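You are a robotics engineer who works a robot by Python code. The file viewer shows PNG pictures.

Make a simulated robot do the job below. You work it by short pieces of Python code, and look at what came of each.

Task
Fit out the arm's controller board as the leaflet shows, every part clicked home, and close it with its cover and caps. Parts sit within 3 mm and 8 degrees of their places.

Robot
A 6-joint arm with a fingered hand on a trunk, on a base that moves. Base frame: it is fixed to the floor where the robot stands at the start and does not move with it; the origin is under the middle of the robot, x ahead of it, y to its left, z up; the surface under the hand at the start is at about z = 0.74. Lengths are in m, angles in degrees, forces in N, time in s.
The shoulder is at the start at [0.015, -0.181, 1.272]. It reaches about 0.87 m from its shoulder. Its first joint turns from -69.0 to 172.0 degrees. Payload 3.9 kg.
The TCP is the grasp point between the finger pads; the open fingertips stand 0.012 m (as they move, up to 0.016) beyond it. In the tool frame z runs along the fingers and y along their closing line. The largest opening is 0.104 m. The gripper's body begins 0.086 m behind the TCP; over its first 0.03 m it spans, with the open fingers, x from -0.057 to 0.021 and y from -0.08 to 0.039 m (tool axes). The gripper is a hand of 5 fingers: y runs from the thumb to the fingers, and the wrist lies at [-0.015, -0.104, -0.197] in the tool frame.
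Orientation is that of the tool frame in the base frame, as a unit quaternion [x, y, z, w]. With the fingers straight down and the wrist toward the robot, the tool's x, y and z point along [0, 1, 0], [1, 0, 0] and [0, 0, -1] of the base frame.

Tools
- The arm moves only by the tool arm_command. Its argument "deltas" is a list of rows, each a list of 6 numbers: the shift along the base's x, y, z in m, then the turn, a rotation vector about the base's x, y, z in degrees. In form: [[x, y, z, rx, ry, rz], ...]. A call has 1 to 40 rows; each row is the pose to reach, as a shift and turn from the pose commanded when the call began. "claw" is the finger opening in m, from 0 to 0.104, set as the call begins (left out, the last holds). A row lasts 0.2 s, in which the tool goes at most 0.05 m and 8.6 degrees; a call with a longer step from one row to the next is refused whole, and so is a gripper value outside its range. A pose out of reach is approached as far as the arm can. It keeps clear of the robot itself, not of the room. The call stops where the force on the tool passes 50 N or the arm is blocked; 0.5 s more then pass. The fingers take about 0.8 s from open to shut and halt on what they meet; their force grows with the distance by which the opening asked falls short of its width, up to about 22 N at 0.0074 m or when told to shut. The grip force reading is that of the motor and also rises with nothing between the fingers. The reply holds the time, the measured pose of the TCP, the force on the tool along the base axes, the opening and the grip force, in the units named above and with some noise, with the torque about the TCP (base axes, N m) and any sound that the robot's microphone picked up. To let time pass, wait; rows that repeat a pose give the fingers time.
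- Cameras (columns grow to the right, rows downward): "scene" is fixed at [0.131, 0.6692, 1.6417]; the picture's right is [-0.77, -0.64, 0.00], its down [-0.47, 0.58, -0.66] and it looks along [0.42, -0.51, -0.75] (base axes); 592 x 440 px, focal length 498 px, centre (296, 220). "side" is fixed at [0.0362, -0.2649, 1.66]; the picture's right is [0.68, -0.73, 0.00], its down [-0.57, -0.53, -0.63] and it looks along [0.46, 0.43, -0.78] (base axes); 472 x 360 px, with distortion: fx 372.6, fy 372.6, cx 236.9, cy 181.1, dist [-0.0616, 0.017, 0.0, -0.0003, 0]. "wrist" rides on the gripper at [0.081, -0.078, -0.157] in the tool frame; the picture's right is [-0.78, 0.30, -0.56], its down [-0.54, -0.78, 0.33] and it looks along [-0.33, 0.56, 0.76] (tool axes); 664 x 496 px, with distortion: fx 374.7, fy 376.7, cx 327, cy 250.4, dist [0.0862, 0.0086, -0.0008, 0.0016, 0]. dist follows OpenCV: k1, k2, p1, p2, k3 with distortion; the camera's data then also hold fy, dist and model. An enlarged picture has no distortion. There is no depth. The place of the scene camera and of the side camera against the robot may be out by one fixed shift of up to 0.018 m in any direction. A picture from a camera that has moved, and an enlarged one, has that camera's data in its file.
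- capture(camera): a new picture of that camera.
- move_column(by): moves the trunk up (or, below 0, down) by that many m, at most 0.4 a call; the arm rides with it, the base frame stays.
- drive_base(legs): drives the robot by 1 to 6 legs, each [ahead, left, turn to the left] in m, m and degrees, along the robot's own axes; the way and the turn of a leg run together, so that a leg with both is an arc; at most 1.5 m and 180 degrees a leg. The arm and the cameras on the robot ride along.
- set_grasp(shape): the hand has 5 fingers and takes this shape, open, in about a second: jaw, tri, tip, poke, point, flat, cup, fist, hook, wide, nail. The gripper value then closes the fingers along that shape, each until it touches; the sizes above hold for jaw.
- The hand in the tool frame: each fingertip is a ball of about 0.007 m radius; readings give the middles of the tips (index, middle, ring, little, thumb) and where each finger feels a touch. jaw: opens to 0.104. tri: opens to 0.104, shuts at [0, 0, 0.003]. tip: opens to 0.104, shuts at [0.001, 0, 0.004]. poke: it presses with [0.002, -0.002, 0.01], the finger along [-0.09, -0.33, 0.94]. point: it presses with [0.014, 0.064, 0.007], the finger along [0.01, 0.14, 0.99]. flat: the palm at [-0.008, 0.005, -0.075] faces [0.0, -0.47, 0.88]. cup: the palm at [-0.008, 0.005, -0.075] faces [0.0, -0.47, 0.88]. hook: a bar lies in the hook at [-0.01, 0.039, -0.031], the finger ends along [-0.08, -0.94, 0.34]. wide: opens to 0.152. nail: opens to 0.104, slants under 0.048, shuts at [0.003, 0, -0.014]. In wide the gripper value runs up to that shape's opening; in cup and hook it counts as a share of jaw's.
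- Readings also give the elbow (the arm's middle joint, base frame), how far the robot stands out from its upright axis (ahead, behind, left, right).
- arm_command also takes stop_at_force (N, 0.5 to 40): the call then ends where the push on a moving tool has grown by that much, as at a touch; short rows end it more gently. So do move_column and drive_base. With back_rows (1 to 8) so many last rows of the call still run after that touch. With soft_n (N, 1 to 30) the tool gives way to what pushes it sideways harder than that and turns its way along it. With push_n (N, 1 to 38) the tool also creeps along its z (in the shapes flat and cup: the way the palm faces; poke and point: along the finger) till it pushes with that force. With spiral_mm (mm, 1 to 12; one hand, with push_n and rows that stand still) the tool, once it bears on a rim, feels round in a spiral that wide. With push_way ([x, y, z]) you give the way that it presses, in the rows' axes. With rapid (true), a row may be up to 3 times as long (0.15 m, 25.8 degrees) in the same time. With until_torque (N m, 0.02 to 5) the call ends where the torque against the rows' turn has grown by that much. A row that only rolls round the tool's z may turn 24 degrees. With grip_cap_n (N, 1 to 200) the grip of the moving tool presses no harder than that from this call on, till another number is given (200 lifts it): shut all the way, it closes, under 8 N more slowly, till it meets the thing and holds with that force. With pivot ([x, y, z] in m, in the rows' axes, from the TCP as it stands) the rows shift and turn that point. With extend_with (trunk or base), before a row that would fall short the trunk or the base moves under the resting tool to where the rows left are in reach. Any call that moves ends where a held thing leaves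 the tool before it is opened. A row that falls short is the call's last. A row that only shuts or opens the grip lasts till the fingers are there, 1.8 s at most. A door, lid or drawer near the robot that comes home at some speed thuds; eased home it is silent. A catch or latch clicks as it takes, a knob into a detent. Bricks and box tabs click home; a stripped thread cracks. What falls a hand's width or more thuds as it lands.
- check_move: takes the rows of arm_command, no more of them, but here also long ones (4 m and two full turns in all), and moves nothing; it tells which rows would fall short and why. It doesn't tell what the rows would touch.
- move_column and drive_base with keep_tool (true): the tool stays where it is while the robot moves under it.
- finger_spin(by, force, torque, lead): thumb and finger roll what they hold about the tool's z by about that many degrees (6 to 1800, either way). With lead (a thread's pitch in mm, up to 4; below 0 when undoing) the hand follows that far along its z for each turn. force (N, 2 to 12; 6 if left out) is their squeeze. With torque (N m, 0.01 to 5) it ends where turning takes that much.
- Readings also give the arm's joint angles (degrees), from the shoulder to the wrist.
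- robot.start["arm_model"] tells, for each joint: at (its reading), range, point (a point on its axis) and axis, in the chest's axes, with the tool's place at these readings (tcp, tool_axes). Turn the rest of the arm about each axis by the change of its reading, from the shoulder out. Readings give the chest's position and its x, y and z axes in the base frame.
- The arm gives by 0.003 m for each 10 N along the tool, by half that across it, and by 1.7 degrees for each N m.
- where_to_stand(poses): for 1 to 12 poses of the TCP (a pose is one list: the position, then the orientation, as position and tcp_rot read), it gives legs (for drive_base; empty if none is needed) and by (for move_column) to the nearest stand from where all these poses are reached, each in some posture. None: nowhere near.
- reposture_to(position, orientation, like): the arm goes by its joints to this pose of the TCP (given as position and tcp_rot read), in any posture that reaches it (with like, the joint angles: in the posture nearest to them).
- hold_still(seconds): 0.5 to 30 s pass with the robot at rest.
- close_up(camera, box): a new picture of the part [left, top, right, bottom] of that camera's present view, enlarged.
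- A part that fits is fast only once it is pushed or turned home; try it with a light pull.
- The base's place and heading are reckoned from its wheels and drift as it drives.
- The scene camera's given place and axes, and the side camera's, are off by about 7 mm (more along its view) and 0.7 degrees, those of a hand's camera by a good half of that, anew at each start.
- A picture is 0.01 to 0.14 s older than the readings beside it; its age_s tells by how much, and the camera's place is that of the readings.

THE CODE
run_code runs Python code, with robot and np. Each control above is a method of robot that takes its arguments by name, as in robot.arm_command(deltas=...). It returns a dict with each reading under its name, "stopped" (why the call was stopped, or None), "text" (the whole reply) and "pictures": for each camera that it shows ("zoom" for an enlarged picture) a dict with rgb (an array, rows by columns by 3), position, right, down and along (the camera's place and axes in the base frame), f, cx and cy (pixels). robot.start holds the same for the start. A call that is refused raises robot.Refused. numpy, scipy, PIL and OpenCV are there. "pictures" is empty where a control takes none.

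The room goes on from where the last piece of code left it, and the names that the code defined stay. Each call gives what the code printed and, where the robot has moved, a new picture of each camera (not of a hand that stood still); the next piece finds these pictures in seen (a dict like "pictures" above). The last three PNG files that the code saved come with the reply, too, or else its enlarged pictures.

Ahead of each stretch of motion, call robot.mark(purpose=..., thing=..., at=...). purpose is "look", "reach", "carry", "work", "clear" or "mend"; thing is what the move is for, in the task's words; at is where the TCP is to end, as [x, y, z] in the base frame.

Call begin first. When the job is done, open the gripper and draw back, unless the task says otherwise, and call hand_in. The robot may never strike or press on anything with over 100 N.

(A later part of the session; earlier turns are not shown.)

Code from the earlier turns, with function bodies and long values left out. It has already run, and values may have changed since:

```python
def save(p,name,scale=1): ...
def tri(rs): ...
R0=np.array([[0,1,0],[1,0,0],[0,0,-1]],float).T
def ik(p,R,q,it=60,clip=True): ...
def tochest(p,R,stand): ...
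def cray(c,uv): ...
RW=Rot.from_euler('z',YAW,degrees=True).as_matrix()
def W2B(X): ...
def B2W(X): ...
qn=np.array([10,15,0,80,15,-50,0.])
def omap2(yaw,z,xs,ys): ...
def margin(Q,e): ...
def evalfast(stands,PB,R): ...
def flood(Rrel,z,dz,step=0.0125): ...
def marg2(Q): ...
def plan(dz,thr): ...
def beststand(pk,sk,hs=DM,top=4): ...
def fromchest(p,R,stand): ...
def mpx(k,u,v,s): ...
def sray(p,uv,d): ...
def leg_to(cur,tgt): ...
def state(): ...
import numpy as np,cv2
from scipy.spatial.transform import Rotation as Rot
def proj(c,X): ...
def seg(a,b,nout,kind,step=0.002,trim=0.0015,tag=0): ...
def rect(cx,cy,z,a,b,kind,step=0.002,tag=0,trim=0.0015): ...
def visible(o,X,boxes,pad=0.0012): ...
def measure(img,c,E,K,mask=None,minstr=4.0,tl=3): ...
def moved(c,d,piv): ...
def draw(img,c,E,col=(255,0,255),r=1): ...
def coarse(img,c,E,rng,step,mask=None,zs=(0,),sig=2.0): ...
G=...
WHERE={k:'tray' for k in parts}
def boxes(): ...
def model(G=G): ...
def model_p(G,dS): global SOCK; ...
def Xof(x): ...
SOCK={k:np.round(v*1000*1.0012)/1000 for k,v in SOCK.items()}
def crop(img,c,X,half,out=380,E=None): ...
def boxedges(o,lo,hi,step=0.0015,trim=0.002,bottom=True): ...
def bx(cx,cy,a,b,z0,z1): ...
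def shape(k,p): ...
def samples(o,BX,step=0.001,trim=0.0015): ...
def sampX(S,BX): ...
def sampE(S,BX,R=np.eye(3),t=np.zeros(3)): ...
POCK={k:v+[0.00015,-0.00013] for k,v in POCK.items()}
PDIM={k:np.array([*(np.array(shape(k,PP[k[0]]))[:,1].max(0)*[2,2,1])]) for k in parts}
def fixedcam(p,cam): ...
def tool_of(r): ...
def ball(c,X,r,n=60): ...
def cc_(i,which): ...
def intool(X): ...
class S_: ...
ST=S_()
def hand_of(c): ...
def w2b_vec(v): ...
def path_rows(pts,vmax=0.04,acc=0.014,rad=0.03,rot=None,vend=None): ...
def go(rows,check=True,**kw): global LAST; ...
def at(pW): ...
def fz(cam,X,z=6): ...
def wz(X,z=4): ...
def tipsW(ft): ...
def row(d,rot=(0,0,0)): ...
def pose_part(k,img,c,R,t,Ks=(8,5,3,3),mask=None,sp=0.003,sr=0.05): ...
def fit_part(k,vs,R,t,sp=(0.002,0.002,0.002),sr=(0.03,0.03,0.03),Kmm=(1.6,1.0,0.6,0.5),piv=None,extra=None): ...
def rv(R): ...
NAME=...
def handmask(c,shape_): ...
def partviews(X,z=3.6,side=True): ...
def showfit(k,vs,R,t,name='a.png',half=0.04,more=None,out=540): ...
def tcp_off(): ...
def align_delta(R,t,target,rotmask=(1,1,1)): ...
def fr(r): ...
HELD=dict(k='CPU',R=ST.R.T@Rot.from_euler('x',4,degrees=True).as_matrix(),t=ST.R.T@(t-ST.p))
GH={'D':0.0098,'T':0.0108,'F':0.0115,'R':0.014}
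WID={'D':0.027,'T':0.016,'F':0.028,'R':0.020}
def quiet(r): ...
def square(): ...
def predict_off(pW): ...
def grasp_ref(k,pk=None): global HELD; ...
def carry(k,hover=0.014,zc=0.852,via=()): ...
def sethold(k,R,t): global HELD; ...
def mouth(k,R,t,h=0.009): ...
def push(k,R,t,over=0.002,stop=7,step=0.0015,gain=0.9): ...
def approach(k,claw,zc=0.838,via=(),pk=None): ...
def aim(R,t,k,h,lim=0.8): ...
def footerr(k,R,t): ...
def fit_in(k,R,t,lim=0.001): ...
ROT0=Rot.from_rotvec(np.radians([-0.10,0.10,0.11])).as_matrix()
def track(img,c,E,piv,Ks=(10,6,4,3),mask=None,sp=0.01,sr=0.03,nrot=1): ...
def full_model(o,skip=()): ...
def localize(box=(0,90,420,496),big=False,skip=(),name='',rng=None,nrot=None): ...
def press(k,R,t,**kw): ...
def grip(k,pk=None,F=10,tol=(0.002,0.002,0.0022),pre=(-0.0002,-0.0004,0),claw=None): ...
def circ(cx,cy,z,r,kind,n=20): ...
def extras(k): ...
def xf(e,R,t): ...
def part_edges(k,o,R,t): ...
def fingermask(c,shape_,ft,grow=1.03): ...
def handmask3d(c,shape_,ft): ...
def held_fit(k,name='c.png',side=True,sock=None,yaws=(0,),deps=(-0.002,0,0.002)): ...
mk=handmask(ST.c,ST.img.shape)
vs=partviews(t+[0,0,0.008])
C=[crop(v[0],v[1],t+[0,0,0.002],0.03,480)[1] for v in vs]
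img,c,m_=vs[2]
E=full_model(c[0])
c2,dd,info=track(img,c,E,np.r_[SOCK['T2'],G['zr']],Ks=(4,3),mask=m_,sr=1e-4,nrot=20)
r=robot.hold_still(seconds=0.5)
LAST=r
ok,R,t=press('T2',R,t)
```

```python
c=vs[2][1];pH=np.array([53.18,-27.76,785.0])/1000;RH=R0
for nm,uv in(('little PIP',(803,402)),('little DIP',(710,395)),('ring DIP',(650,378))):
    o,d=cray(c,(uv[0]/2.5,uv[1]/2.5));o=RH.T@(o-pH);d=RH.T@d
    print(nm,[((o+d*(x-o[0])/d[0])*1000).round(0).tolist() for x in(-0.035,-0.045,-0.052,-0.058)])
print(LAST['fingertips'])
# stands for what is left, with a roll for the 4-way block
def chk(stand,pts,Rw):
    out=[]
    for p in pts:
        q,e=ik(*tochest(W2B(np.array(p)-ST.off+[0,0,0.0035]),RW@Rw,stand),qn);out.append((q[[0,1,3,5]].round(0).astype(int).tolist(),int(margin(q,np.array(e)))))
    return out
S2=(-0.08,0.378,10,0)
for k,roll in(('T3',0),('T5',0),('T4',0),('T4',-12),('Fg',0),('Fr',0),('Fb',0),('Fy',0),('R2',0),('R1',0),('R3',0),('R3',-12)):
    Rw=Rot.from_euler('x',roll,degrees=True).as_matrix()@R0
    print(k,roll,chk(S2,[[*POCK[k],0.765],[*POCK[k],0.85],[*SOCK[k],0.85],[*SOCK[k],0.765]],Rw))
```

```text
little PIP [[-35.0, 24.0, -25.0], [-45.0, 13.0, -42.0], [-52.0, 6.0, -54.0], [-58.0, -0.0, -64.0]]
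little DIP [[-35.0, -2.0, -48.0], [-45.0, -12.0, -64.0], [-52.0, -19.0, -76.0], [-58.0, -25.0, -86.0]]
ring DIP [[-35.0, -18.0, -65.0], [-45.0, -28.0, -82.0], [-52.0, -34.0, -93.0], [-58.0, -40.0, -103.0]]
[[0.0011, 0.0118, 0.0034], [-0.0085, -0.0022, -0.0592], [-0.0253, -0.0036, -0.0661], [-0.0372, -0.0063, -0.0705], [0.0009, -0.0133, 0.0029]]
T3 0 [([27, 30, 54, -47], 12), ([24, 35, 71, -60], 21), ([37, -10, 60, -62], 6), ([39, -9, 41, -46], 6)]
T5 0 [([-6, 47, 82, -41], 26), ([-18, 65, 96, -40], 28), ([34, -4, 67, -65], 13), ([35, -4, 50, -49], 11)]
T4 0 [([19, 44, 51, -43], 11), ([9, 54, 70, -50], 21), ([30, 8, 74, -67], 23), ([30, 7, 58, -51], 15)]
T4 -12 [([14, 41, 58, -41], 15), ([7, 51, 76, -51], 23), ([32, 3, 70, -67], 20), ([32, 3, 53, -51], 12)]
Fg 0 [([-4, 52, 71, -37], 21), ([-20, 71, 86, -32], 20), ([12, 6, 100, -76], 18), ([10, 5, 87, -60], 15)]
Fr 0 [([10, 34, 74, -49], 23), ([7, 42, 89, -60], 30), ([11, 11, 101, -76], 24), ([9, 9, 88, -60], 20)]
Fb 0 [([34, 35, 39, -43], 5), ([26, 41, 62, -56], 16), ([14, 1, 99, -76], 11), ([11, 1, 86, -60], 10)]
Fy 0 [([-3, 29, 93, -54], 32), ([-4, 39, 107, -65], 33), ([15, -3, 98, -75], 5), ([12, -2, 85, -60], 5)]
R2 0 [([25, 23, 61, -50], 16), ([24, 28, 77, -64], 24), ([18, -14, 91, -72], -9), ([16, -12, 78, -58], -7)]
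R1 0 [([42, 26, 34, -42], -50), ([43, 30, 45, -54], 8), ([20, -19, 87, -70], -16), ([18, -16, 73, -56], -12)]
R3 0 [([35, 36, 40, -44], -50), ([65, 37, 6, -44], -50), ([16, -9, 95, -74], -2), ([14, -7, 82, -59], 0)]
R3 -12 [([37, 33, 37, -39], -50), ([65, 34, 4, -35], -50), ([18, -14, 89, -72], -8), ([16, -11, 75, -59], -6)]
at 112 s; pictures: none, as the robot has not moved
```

```python
def stand_now():
    x,y,h=LAST['robot x, y, heading'];return (x,y,h,0)
def preimage(pW,Rw,stand):
    "W pose to take now so that the hand is at (pW,Rw) once the base stands at stand"
    pc,Rc=tochest(W2B(np.array(pW)-ST.off),RW@Rw,stand);pb,Rb=fromchest(pc,Rc,stand_now())
    return B2W(pb)+ST.off,RW.T@Rb
def shift_to(stand,pW,Rw,claw,thing,final,zc=0.845):
    global LAST
    pp,Rp=preimage(pW,Rw,stand);p=ST.p;print('pre-image',pp)
    robot.mark(purpose='reach',thing=thing,at=at(final))
    rows=path_rows([np.array([p[0],p[1],zc])-p,pp-p],rad=0.04)
    rot=np.degrees(Rot.from_matrix(Rp@ST.R.T).as_rotvec());n=len(rows)
    for i,r_ in enumerate(rows):
        u=np.clip((i-1)/(n-2),0,1);u=u*u*(3-2*u);r_[3:]=list(map(float,w2b_vec(rot*u)))
    go([row([0,0,0])]*2+rows,claw=claw)
    r=robot.drive_base(legs=[leg_to(LAST['robot x, y, heading'],stand[:3])]);LAST=r;quiet(r);print(r['robot x, y, heading'])
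def relocalize(name,rng=0.022):
    global ROT0
    localize(name=name,rng=rng,nrot=1)
    e=rv(ST.rot);print('heading error',e[2]-0.11)
    ST.dyaw=-0.3-(e[2]-0.11);ROT0=Rot.from_rotvec(np.radians([-0.10,0.10,e[2]])).as_matrix()
shift_to(S2,np.r_[POCK['T3'],0.825],R0,0.026,NAME['T3'],np.r_[POCK['T3'],G['zt']+GH['T']])
r=robot.hold_still(seconds=0.5);LAST=r
relocalize('S2');save(draw(ST.img,ST.c,ST.E),'a.png',0.8)
```

```text
pre-image [ 0.0883 -0.2572  0.825 ]
t 115.3 F [1.1, -0.1, -0.4] gap 0.0271 grip 0.1 q [21.8, 33.7, 0.0, 71.2, 27.7, -58.1, 6.3]
t 117.4 F [-0.3, -0.5, 0.2] gap 0.0271 grip 0.1 q [21.8, 33.7, 0.0, 71.2, 27.6, -58.0, 6.3]
[-0.0847, 0.3757, 10.7]
loc S2: pinch [  43.01 -282.79  824.52] tilt [ 0.07  0.19 -0.35] off [-2.   7.1  0.9] rot [-0.13  0.14 -0.17] n 674 inl 592 med 0.24
heading error -0.28
at 118 s; pictures: scene, wrist, side, a.png
```

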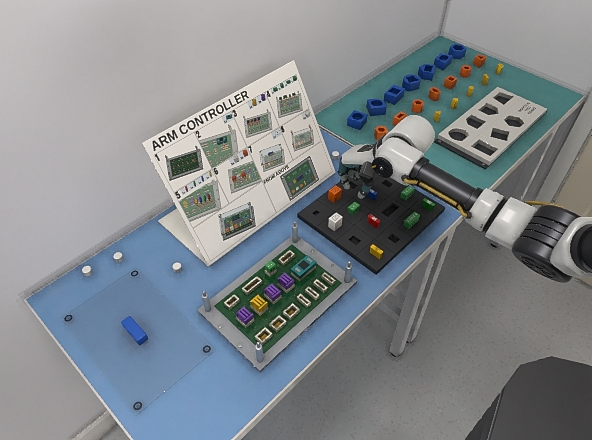

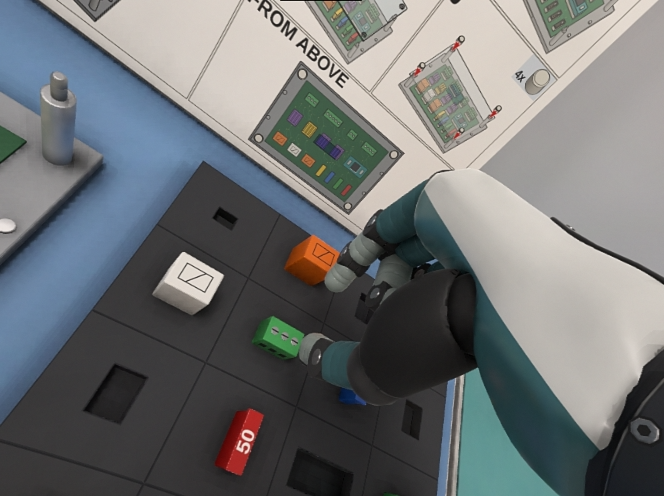

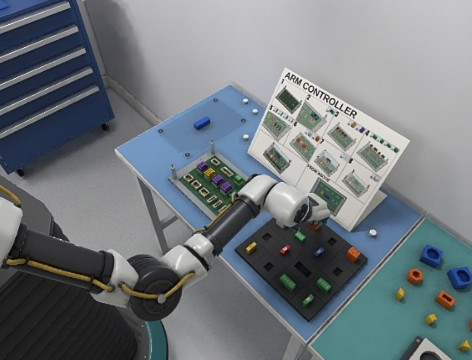

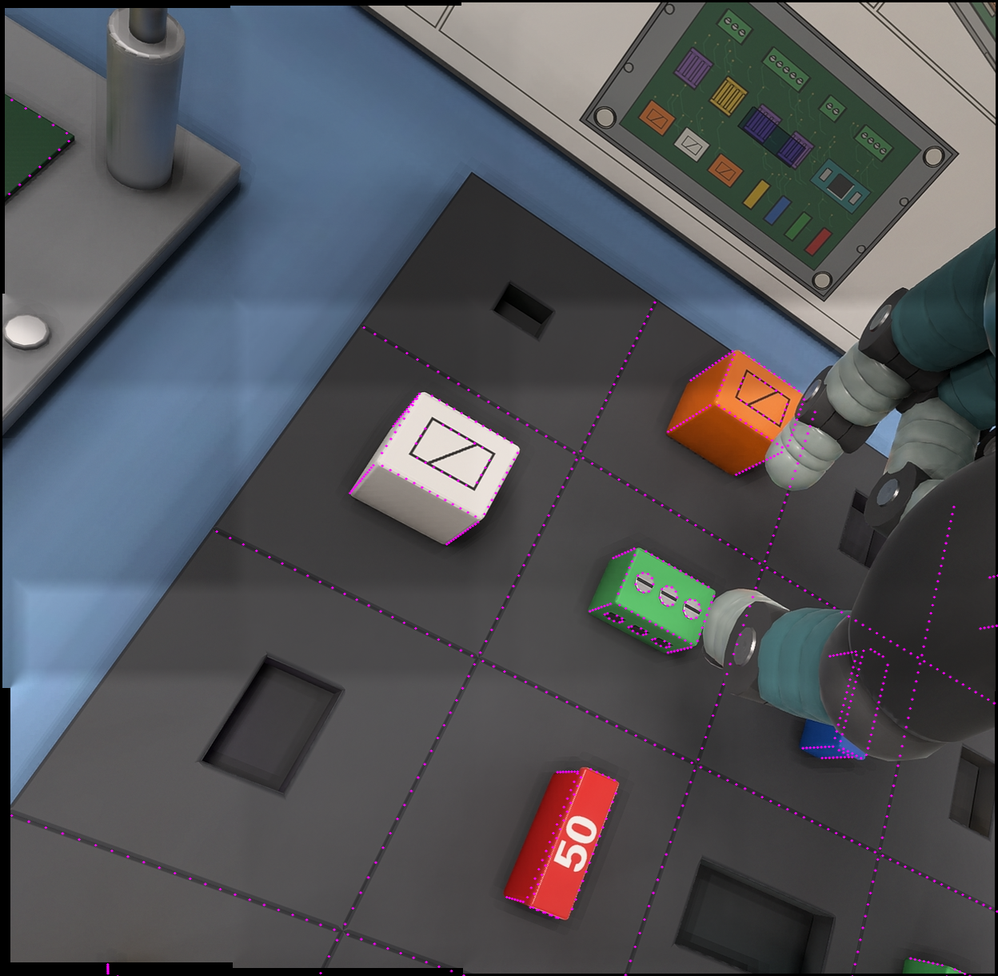

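```python
GH['T']=0.0118
def grip(k,pk=None,F=10,tol=(0.002,0.002,0.0022),pre=(-0.0002,-0.0004,0),claw=None):
    goal=np.r_[POCK[pk or k],G['zt']+GH[k[0]]];d=goal-ST.p+pre;rot=square()
    far=d[2]<-0.04
    rows=path_rows([[d[0],d[1],d[2]*0.35],d],vmax=0.018 if far else 0.009,acc=0.005,rot=rot)
    r=go(rows+rows[-1:]*2,**({'claw':claw} if claw else {}))
    localize(name=k+' down');e=goal-ST.p;print('   err',(-e*1000).round(2))
    if r['stopped'] or abs(r['force'][2])>5: raise RuntimeError('touched on the way down')
    if (np.abs(e)>tol).any(): go([row(e*0.75)]*2,stop_at_force=5)
    r=go([row([0,0,0])]*2,claw=max(0.0,WID[k[0]]-0.012),grip_cap_n=F)
    localize(name=k+' held')
    vs,R,t=grasp_ref(k,pk);showfit(k,vs,R,t,'a.png',half=0.032,out=400);WHERE[k]='hand'
    return r
def carry(k,hover=0.0135,zc=0.852,via=()):
    tgt=np.r_[SOCK[k],G['zr']+hover]-ST.R@HELD['t']
    robot.mark(purpose='carry',thing=NAME[k],at=at(tgt-[0,0,hover]))
    p=ST.p;pts=[[p[0],p[1],zc]]+[[v[0],v[1],zc] for v in via]+[[tgt[0],tgt[1],zc],tgt]
    rows=path_rows([np.array(q)-p for q in pts],rad=0.04)
    r=go(rows+rows[-1:]*3);predict_off(tgt);localize(name=k+' over',big=True)
    R,t=held_fit(k,'b.png',yaws=(-3,0,3));print('   foot',(footerr(k,R,t)*1000).round(2));return R,t
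def approach(k,claw,zc=0.838,via=(),pk=None):
    top=PDIM[k][2];P=POCK[pk or k];tgt=np.r_[P,G['zt']+top+0.015];p=ST.p
    robot.mark(purpose='reach',thing=NAME[k],at=at(np.r_[P,G['zt']+GH[k[0]]]))
    pts=[[p[0],p[1],zc]]+[[v[0],v[1],zc] for v in via]+[[tgt[0],tgt[1],zc],tgt]
    rows=path_rows([np.array(q)-p for q in pts],rad=0.04);rot=square();n=len(rows)
    for i,r_ in enumerate(rows):
        u=np.clip((i-2)/(n-4),0,1);u=u*u*(3-2*u);r_[3:]=list(map(float,w2b_vec(rot*u)))
    go([row([0,0,0])]*2+rows+rows[-1:],claw=claw);predict_off(tgt)
    localize(name=k+' hover',big=True);print('   err',((ST.p-tgt)*1000).round(2))
def mouth(k,R,t,h=0.0108):
    sethold(k,R,t);d,rot=aim(R,t,k,h)
    r=go([row([d[0],d[1],d[2]*0.5],rot)]+[row(d,rot)]*3,stop_at_force=5)
    localize(name=k+' mouth');R,t=held_fit(k,'b.png',yaws=(0,))
    print('   foot',(footerr(k,R,t)*1000).round(2));return R,t
grip('T3',F=8);R,t=carry('T3')
```

```text
t 119.7 F [0.14, -0.05, 0.17] gap 0.0271 grip 0.1 q [23.4, 30.3, 0.0, 59.7, 27.2, -48.7, 1.2]
loc T3 down: pinch [  40.53 -286.4   765.78] tilt [ 0.03  0.3  -0.34] off [0.1 8.  0.5] rot [-0.11  0.08 -0.17] n 531 inl 423 med 0.47
   err [ 0.34 -0.3  -1.08]
t 121.5 F [0.1, 0.32, 0.36] gap 0.0111 grip 8.4 q [23.3, 30.3, 0.0, 59.8, 27.2, -48.7, 1.3] touch [(0, [0.0013, 0.0082, 0.0037]), (4, [-0.0002, -0.0079, 0.0032])]
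loc T3 held: pinch [  40.47 -286.42  765.69] tilt [ 0.    0.3  -0.35] off [0.1 7.9 0.5] rot [-0.12  0.08 -0.16] n 494 inl 373 med 0.40
in pocket: shift [-0.43 -0.46  0.34] rot [-1.    0.18  0.05] [(173, 137), (178, 162)] in hand [-0.14 -0.66 10.28]
t 125.2 F [0.23, 0.12, -0.45] gap 0.0103 grip 7.9 q [36.0, -9.8, 0.0, 51.2, -24.1, -52.5, 27.4] touch [(0, [0.0009, 0.0081, 0.0041]), (4, [0.0001, -0.0075, 0.003])]
loc T3 over: pinch [ 52.05  83.31 787.22] tilt [0.02 0.18 0.09] off [-0.4  7.2  0.4] rot [-0.03  0.09 -0.05] n 431 inl 378 med 0.36
slip in hand [ 0.16  0.21 -0.33] [ 0.93 -0.23  0.25] [(170, 126), (107, 91), (172, 162)] | to socket [-1.48  0.39 13.91] rot [-0.05 -0.18  0.74]
   foot [-1.45  0.38]
at 125 s; pictures: scene, wrist, side, a.png, b.png
```

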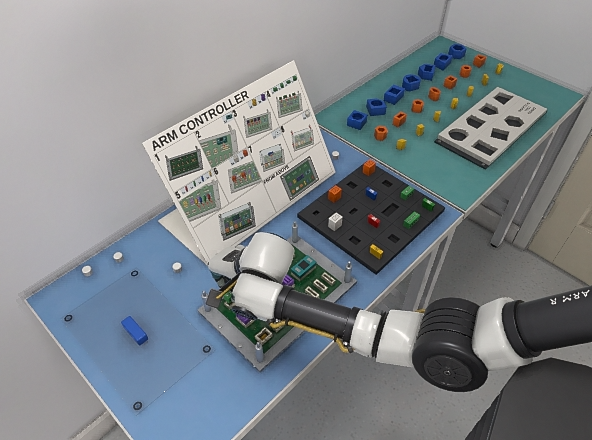

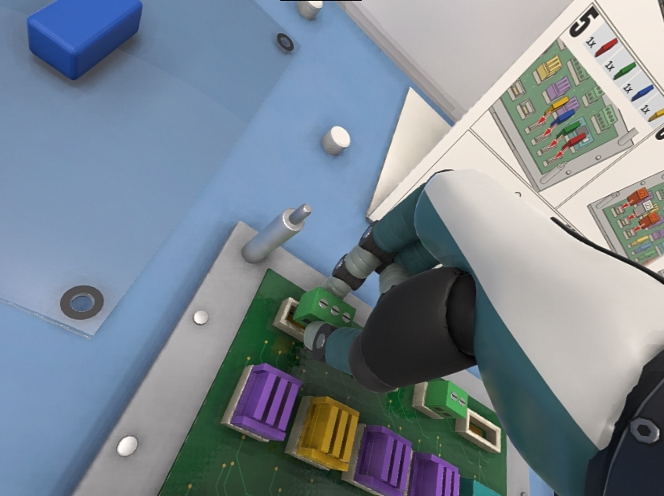

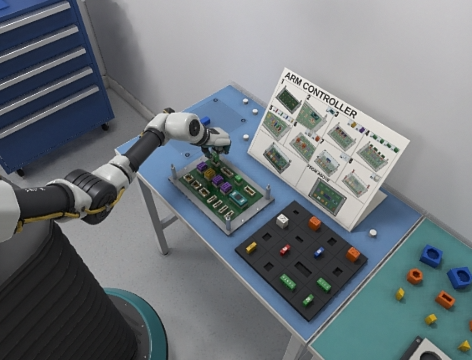

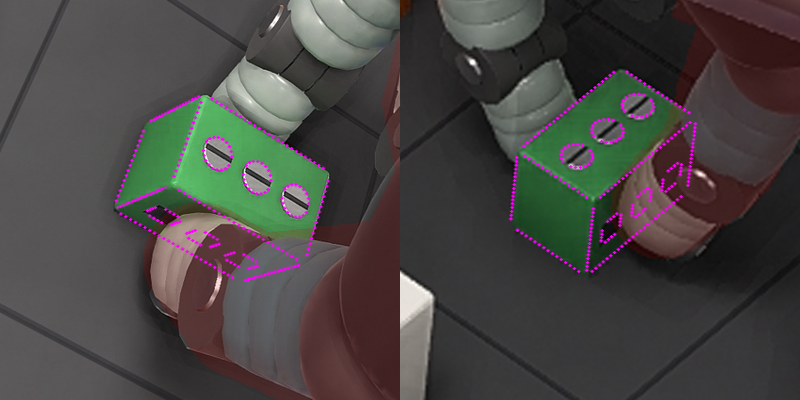

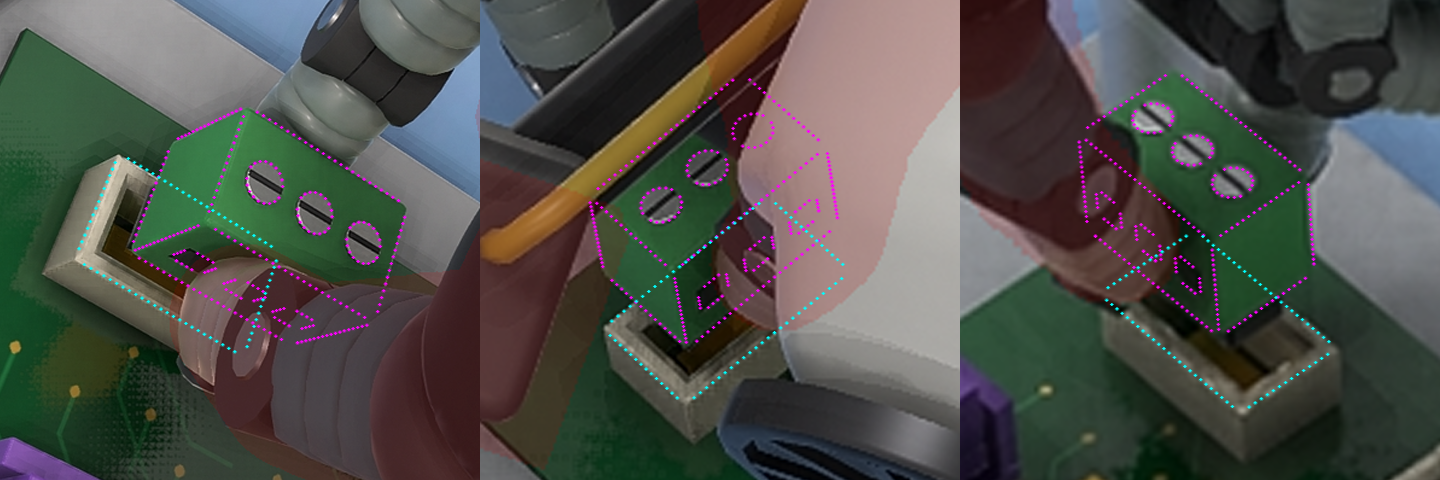

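```python
ok,R,t=press('T3',R,t,gain=0.95)
if ok:
    approach('T5',0.026);grip('T5',F=8);R,t=carry('T5')
```

```text
t 128.5 F [0.1, 2.7, -2.1] gap 0.0096 grip 8.1 q [36.6, -9.3, 0.0, 47.4, -24.5, -49.4, 28.8] HEARD snap touch [(0, [0.0017, 0.0065, 0.0034]), (4, [0.0006, -0.0085, 0.0027])]
   sank 15.8 of 13.9
loc T3 pressed: pinch [ 53.76  82.29 772.88] tilt [0.05 0.13 0.16] off [-2.1  6.6  0.8] rot [-0.07  0.06 -0.19] n 382 inl 339 med 0.43
slip in hand [-0.22  0.41  0.96] [-0.43 -0.04 -0.62] [(189, 139), (99, 83), (173, 145)] | to socket [ 0.03 -0.23  0.53] rot [-0.45 -0.27  0.2 ]
   HOME
t 133.6 F [0.2, 0.1, -0.3] gap 0.0247 grip 0.1 q [-12.5, 52.5, 0.0, 89.6, 38.7, -40.8, 22.6]
loc T5 hover: pinch [ -78.82 -351.6   789.17] tilt [0.09 0.01 0.1 ] off [-0.   7.5  2.1] rot [-0.04  0.12 -0.19] n 718 inl 631 med 0.29
   err [0.99 0.5  1.52]
t 135.5 F [0.0, 0.01, -0.23] gap 0.0247 grip 0.0 q [-10.5, 48.8, 0.0, 85.9, 37.9, -39.7, 18.6]
loc T5 down: pinch [ -81.26 -353.05  766.54] tilt [0.09 0.03 0.07] off [0.3 6.1 1.9] rot [-0.07  0.09 -0.29] n 642 inl 552 med 0.37
   err [-1.45 -0.95 -0.32]
t 137.1 F [0.69, -0.05, 0.21] gap 0.0099 grip 8.8 q [-10.5, 48.7, 0.0, 85.8, 37.9, -39.7, 18.6] touch [(0, [0.0014, 0.0084, 0.0059]), (4, [0.0002, -0.0077, 0.0026])]
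loc T5 held: pinch [ -80.77 -353.1   766.45] tilt [0.06 0.04 0.07] off [0.4 6.1 2. ] rot [-0.1   0.12 -0.27] n 572 inl 436 med 0.36
in pocket: shift [-0.49 -0.04  0.5 ] rot [-1.26 -1.56 -0.12] [(241, 217), (268, 252)] in hand [ 0.95  0.48 10.88]
t 141.6 F [0.24, 0.1, -0.01] gap 0.0099 grip 7.5 q [32.3, -4.5, 0.0, 58.8, -17.2, -55.0, 22.4] touch [(0, [0.0006, 0.0082, 0.0039]), (4, [0.0004, -0.0084, 0.0028])]
loc T5 over: pinch [ 52.49  27.2  787.  ] tilt [ 0.06  0.08 -0.43] off [-0.9  7.1  1.8] rot [-0.1   0.25 -0.16] n 733 inl 555 med 0.54
slip in hand [-0.67 -0.03  0.09] [1.09 1.56 1.47] [(243, 195), (59, 58), (238, 219)] | to socket [-0.7   1.13 13.5 ] rot [-0.17  0.03  0.86]
   foot [-0.7   1.11]
at 142 s; pictures: scene, wrist, side, c.png, a.png, b.png
```

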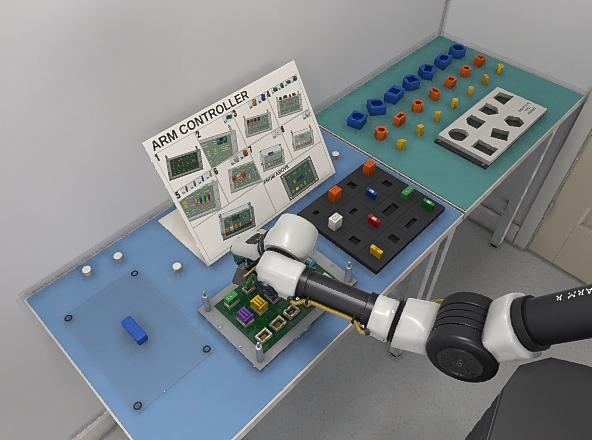

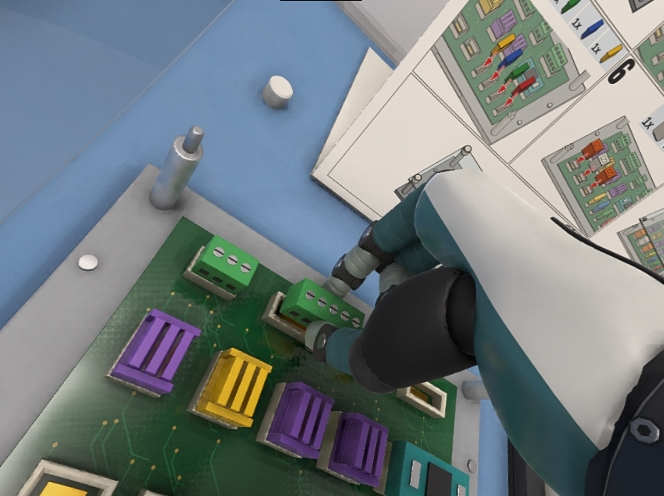

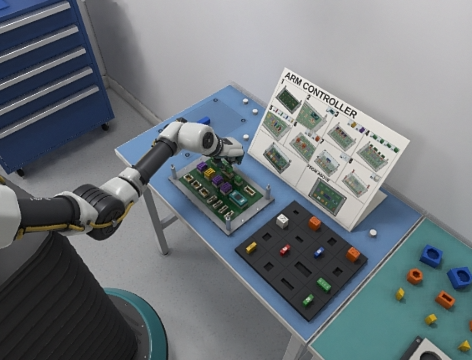

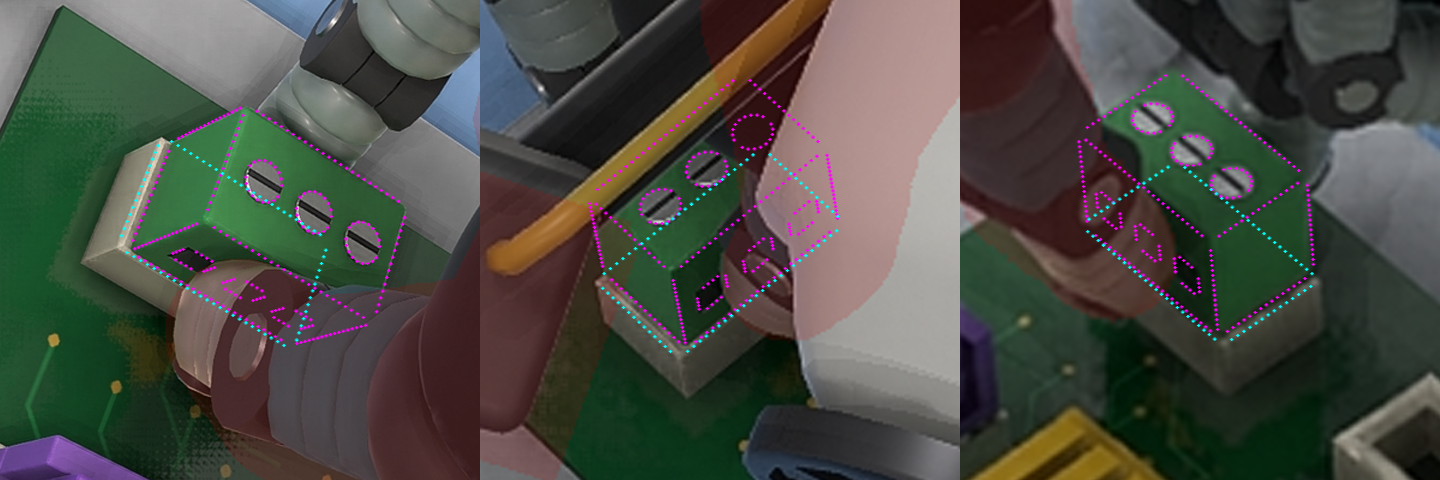

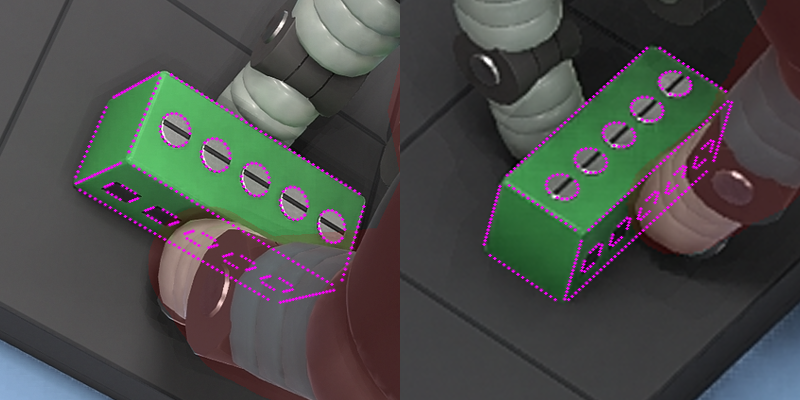

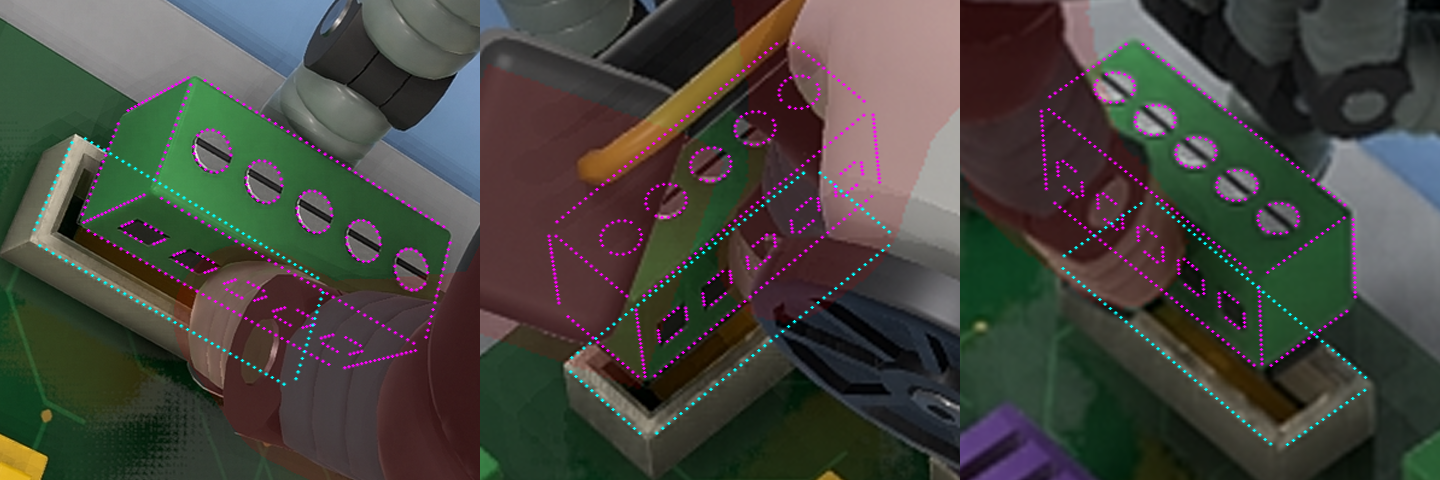

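```python
R,t=mouth('T5',R,t,h=0.0105)
if np.abs(footerr('T5',R,t)).max()<0.001: ok,R,t=press('T5',R,t,gain=0.9,bias=(0,0))
```

```text
t 142.6 F [0.06, -0.11, -0.22] gap 0.0098 grip 8.3 q [32.5, -4.4, 0.0, 57.9, -17.4, -54.4, 23.2] touch [(0, [0.0005, 0.0084, 0.0048]), (4, [-0.0001, -0.0077, 0.0028])]
loc T5 mouth: pinch [ 52.77  25.32 783.52] tilt [ 0.12  0.18 -0.94] off [0.  6.6 2. ] rot [-0.15  0.27 -0.2 ] n 719 inl 538 med 0.55
slip in hand [-0.16  0.18 -0.32] [ 0.23 -0.64 -0.82] [(245, 198), (84, 71), (238, 227)] | to socket [-0.59 -0.56  9.71] rot [ 0.12 -0.5  -0.48]
   foot [-0.53 -0.55]
t 145.6 F [2.6, 0.1, -1.5] gap 0.0095 grip 8.3 q [32.7, -4.2, 0.0, 55.4, -17.7, -52.3, 23.9] HEARD snap touch [(0, [0.0012, 0.007, 0.0038]), (4, [0.0011, -0.0092, 0.0034])]
   sank 10.9 of 9.7
loc T5 pressed: pinch [ 53.86  25.41 772.62] tilt [ 0.06  0.18 -0.96] off [-0.4  7.8  1.8] rot [-0.08  0.16 -0.19] n 658 inl 530 med 0.46
slip in hand [-0.27  0.26  1.62] [-0.69 -0.22 -0.08] [(245, 204), (77, 68), (220, 190)] | to socket [ 0.22 -0.23  0.43] rot [-0.62 -0.72 -0.57]
   HOME
at 146 s; pictures: scene, wrist, side, b.png, c.png
```

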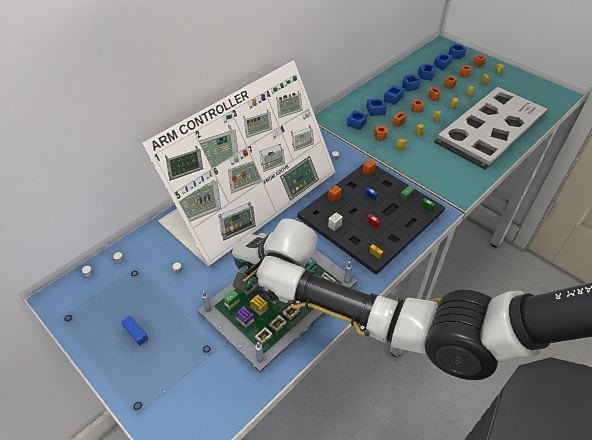

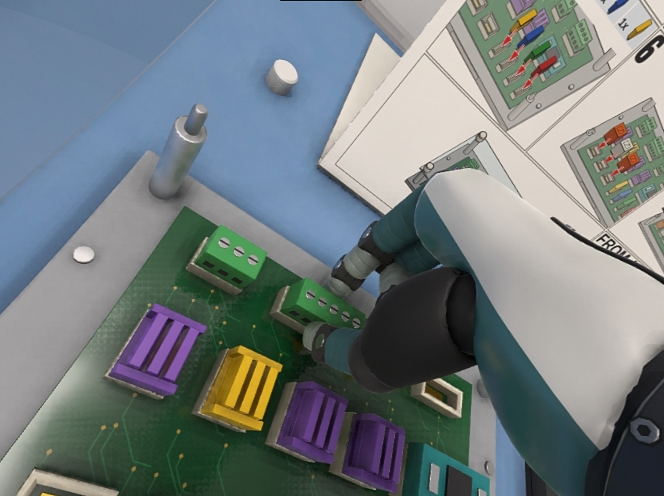

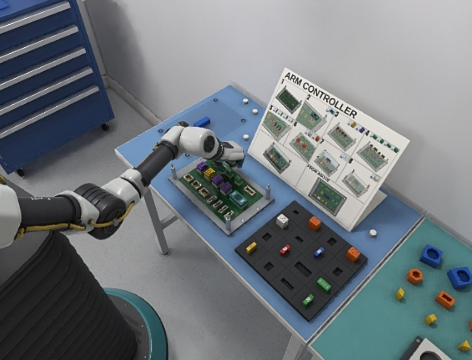

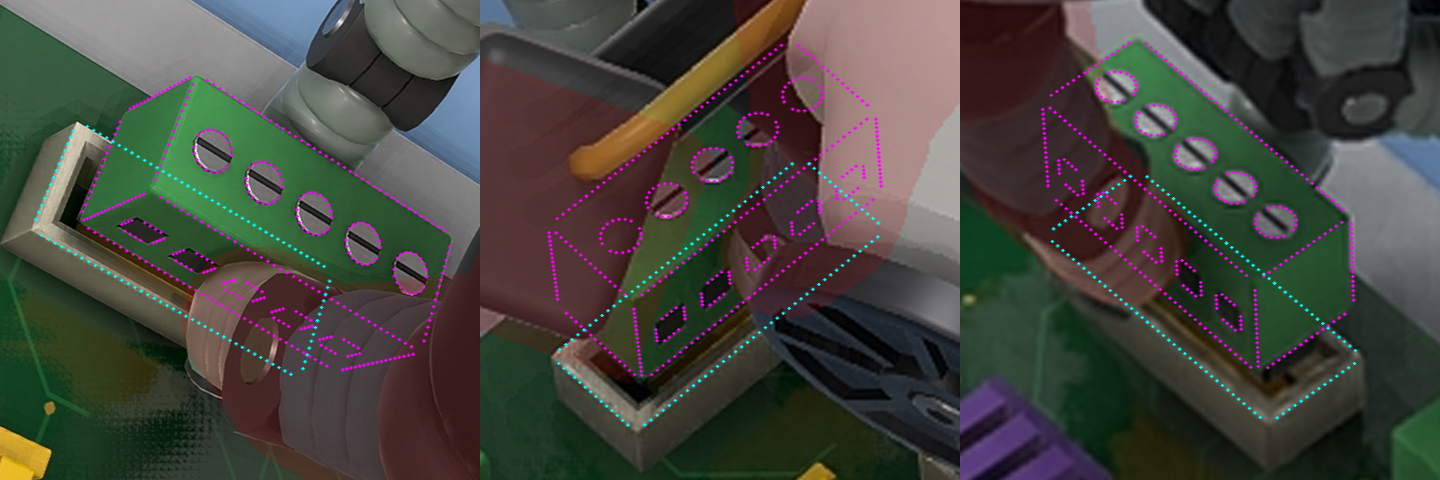

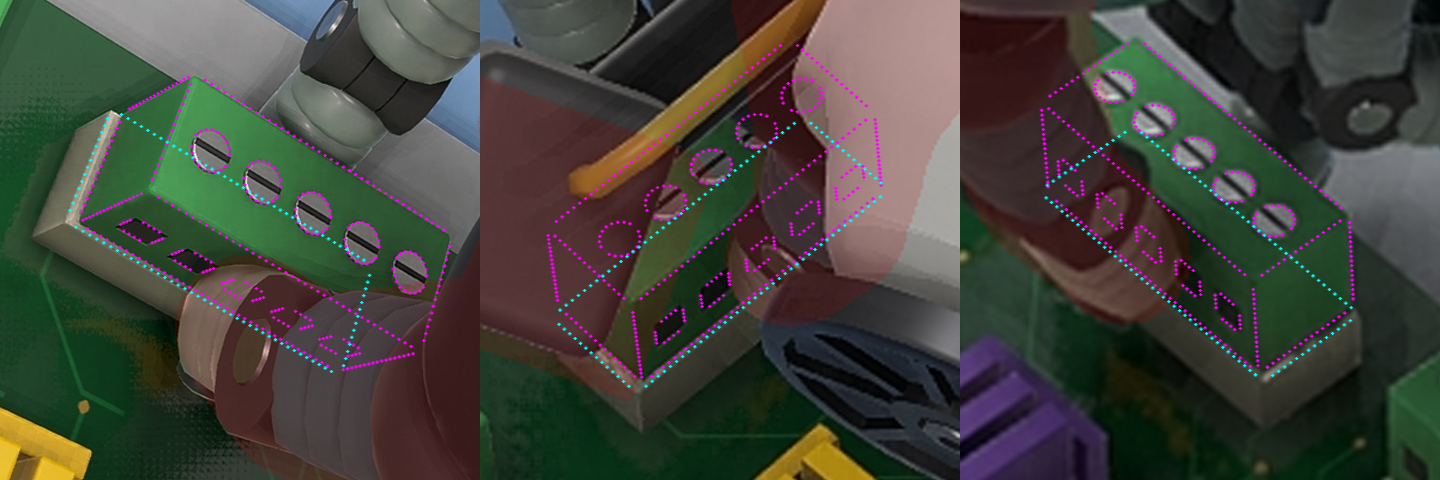

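```python
RT0=Rot.from_euler('x',-10,degrees=True).as_matrix()@R0
approach('T4',0.026);grip('T4',F=8);R,t=carry('T4')
```

```text
t 150.4 F [-0.7, 0.0, 0.3] gap 0.0277 grip 0.1 q [6.9, 45.9, 0.0, 69.1, 34.1, -44.0, 3.1]
loc T4 hover: pinch [ -20.84 -419.76  788.53] tilt [ 0.02 -0.34 -0.2 ] off [-0.5  7.3  2.1] rot [-0.09  0.07 -0.27] n 712 inl 625 med 0.38
   err [-1.03 -1.66  0.87]
t 151.7 F [0.09, -0.05, -0.48] gap 0.0277 grip 0.1 q [9.4, 43.1, 0.0, 64.5, 33.1, -42.2, -0.5]
loc T4 down: pinch [ -19.7  -417.55  768.12] tilt [-0.35 -0.01  0.25] off [0.2 7.7 1.9] rot [-0.06  0.12 -0.19] n 691 inl 584 med 0.44
   err [0.11 0.55 1.26]
t 153.5 F [-0.06, 0.02, -0.17] gap 0.0128 grip 8.1 q [9.4, 43.1, 0.0, 64.5, 33.1, -42.2, -0.4] touch [(0, [0.0009, 0.0085, 0.0042]), (4, [-0.0007, -0.0065, 0.0033])]
loc T4 held: pinch [ -19.91 -417.54  768.01] tilt [-0.36  0.01  0.24] off [0.3 7.8 2. ] rot [-0.08  0.13 -0.18] n 624 inl 506 med 0.42
in pocket: shift [ 0.62 -0.08  0.24] rot [-0.18  0.72  1.75] [(213, 168), (230, 215)] in hand [ 1.64  0.72 12.61]
t 157.2 F [0.22, -0.05, -0.26] gap 0.0128 grip 8.3 q [29.2, 2.8, 0.0, 63.3, -17.1, -57.8, 15.9] touch [(0, [0.0011, 0.0089, 0.0038]), (4, [0.0007, -0.007, 0.0032])]
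loc T4 over: pinch [ 51.99 -73.89 789.6 ] tilt [-0.35  0.15  0.29] off [-0.4  7.6  1. ] rot [-0.15  0.19 -0.27] n 799 inl 602 med 0.70
slip in hand [-0.6   0.88  0.29] [ 1.15  0.94 -1.26] [(196, 158), (48, 25), (215, 196)] | to socket [-0.91  1.34 14.49] rot [1.01 1.78 0.55]
   foot [-1.13  1.46]
at 157 s; pictures: scene, wrist, side, a.png, b.png
```

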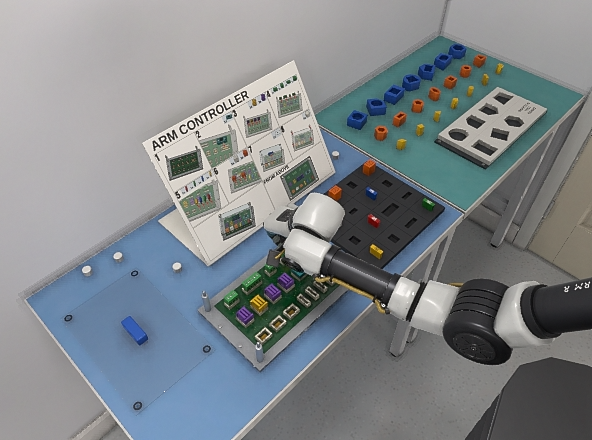

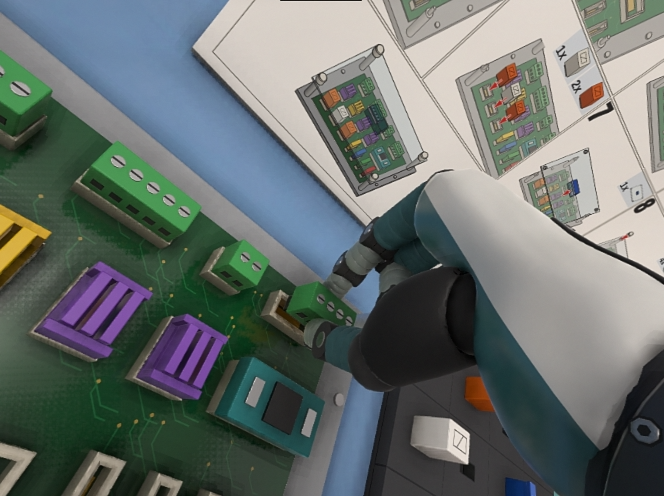

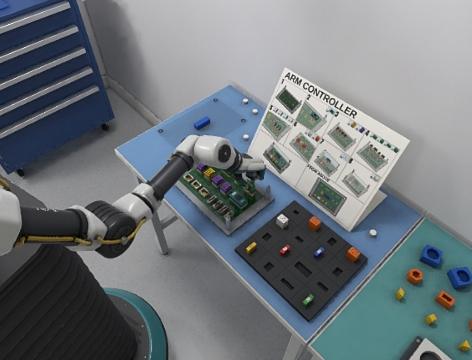

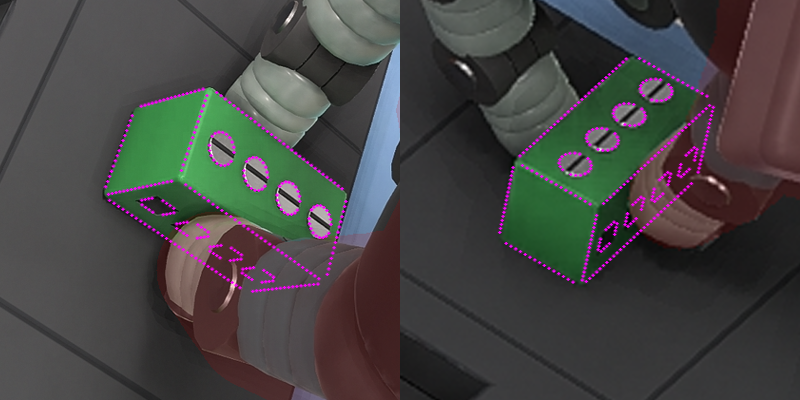

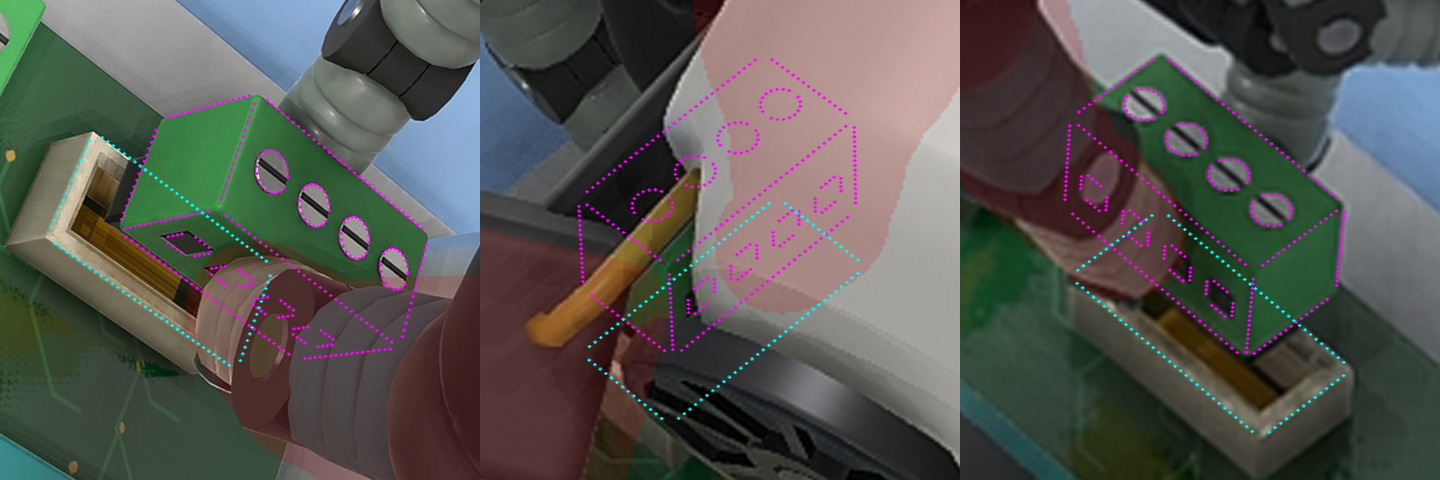

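```python
R,t=mouth('T4',R,t,h=0.0108)
if np.abs(footerr('T4',R,t)).max()<0.001: ok,R,t=press('T4',R,t,gain=0.9,bias=(0,0))
```

```text
t 158.2 F [-0.45, 0.25, -0.37] gap 0.0128 grip 7.9 q [29.5, 3.1, 0.0, 61.9, -17.0, -56.8, 16.1] touch [(0, [0.0014, 0.0088, 0.0043]), (4, [0.0006, -0.0071, 0.0032])]
loc T4 mouth: pinch [ 53.78 -76.17 785.2 ] tilt [-0.36  0.13  0.26] off [1.3 8.6 1.1] rot [-0.14  0.18 -0.23] n 776 inl 565 med 0.75
slip in hand [-0.07 -0.05 -0.06] [-0.01  0.44  0.05] [(190, 162), (56, 29), (212, 188)] | to socket [ 0.81 -0.99 10.02] rot [0.99 2.2  0.57]
   foot [ 0.54 -0.87]
t 161.2 F [1.7, -0.5, -2.9] gap 0.0127 grip 7.5 q [27.7, 2.7, 0.0, 61.4, -18.9, -52.7, 18.2] HEARD snap touch [(0, [0.0004, 0.0091, 0.0034]), (4, [0.0011, -0.0071, 0.003])]
   sank 11.8 of 10.0
loc T4 pressed: pinch [ 52.06 -74.92 772.56] tilt [-0.23 -1.95  0.19] off [-1.   6.6  1.1] rot [-0.09  0.23 -0.19] n 718 inl 548 med 0.62
slip in hand [ 0.4  -0.32  2.87] [-1.04  0.47  0.01] [(174, 106), (84, 64), (215, 173)] | to socket [-0.06 -0.04  0.27] rot [0.09 0.59 0.53]
   HOME
at 161 s; pictures: scene, wrist, side, b.png, c.png
```

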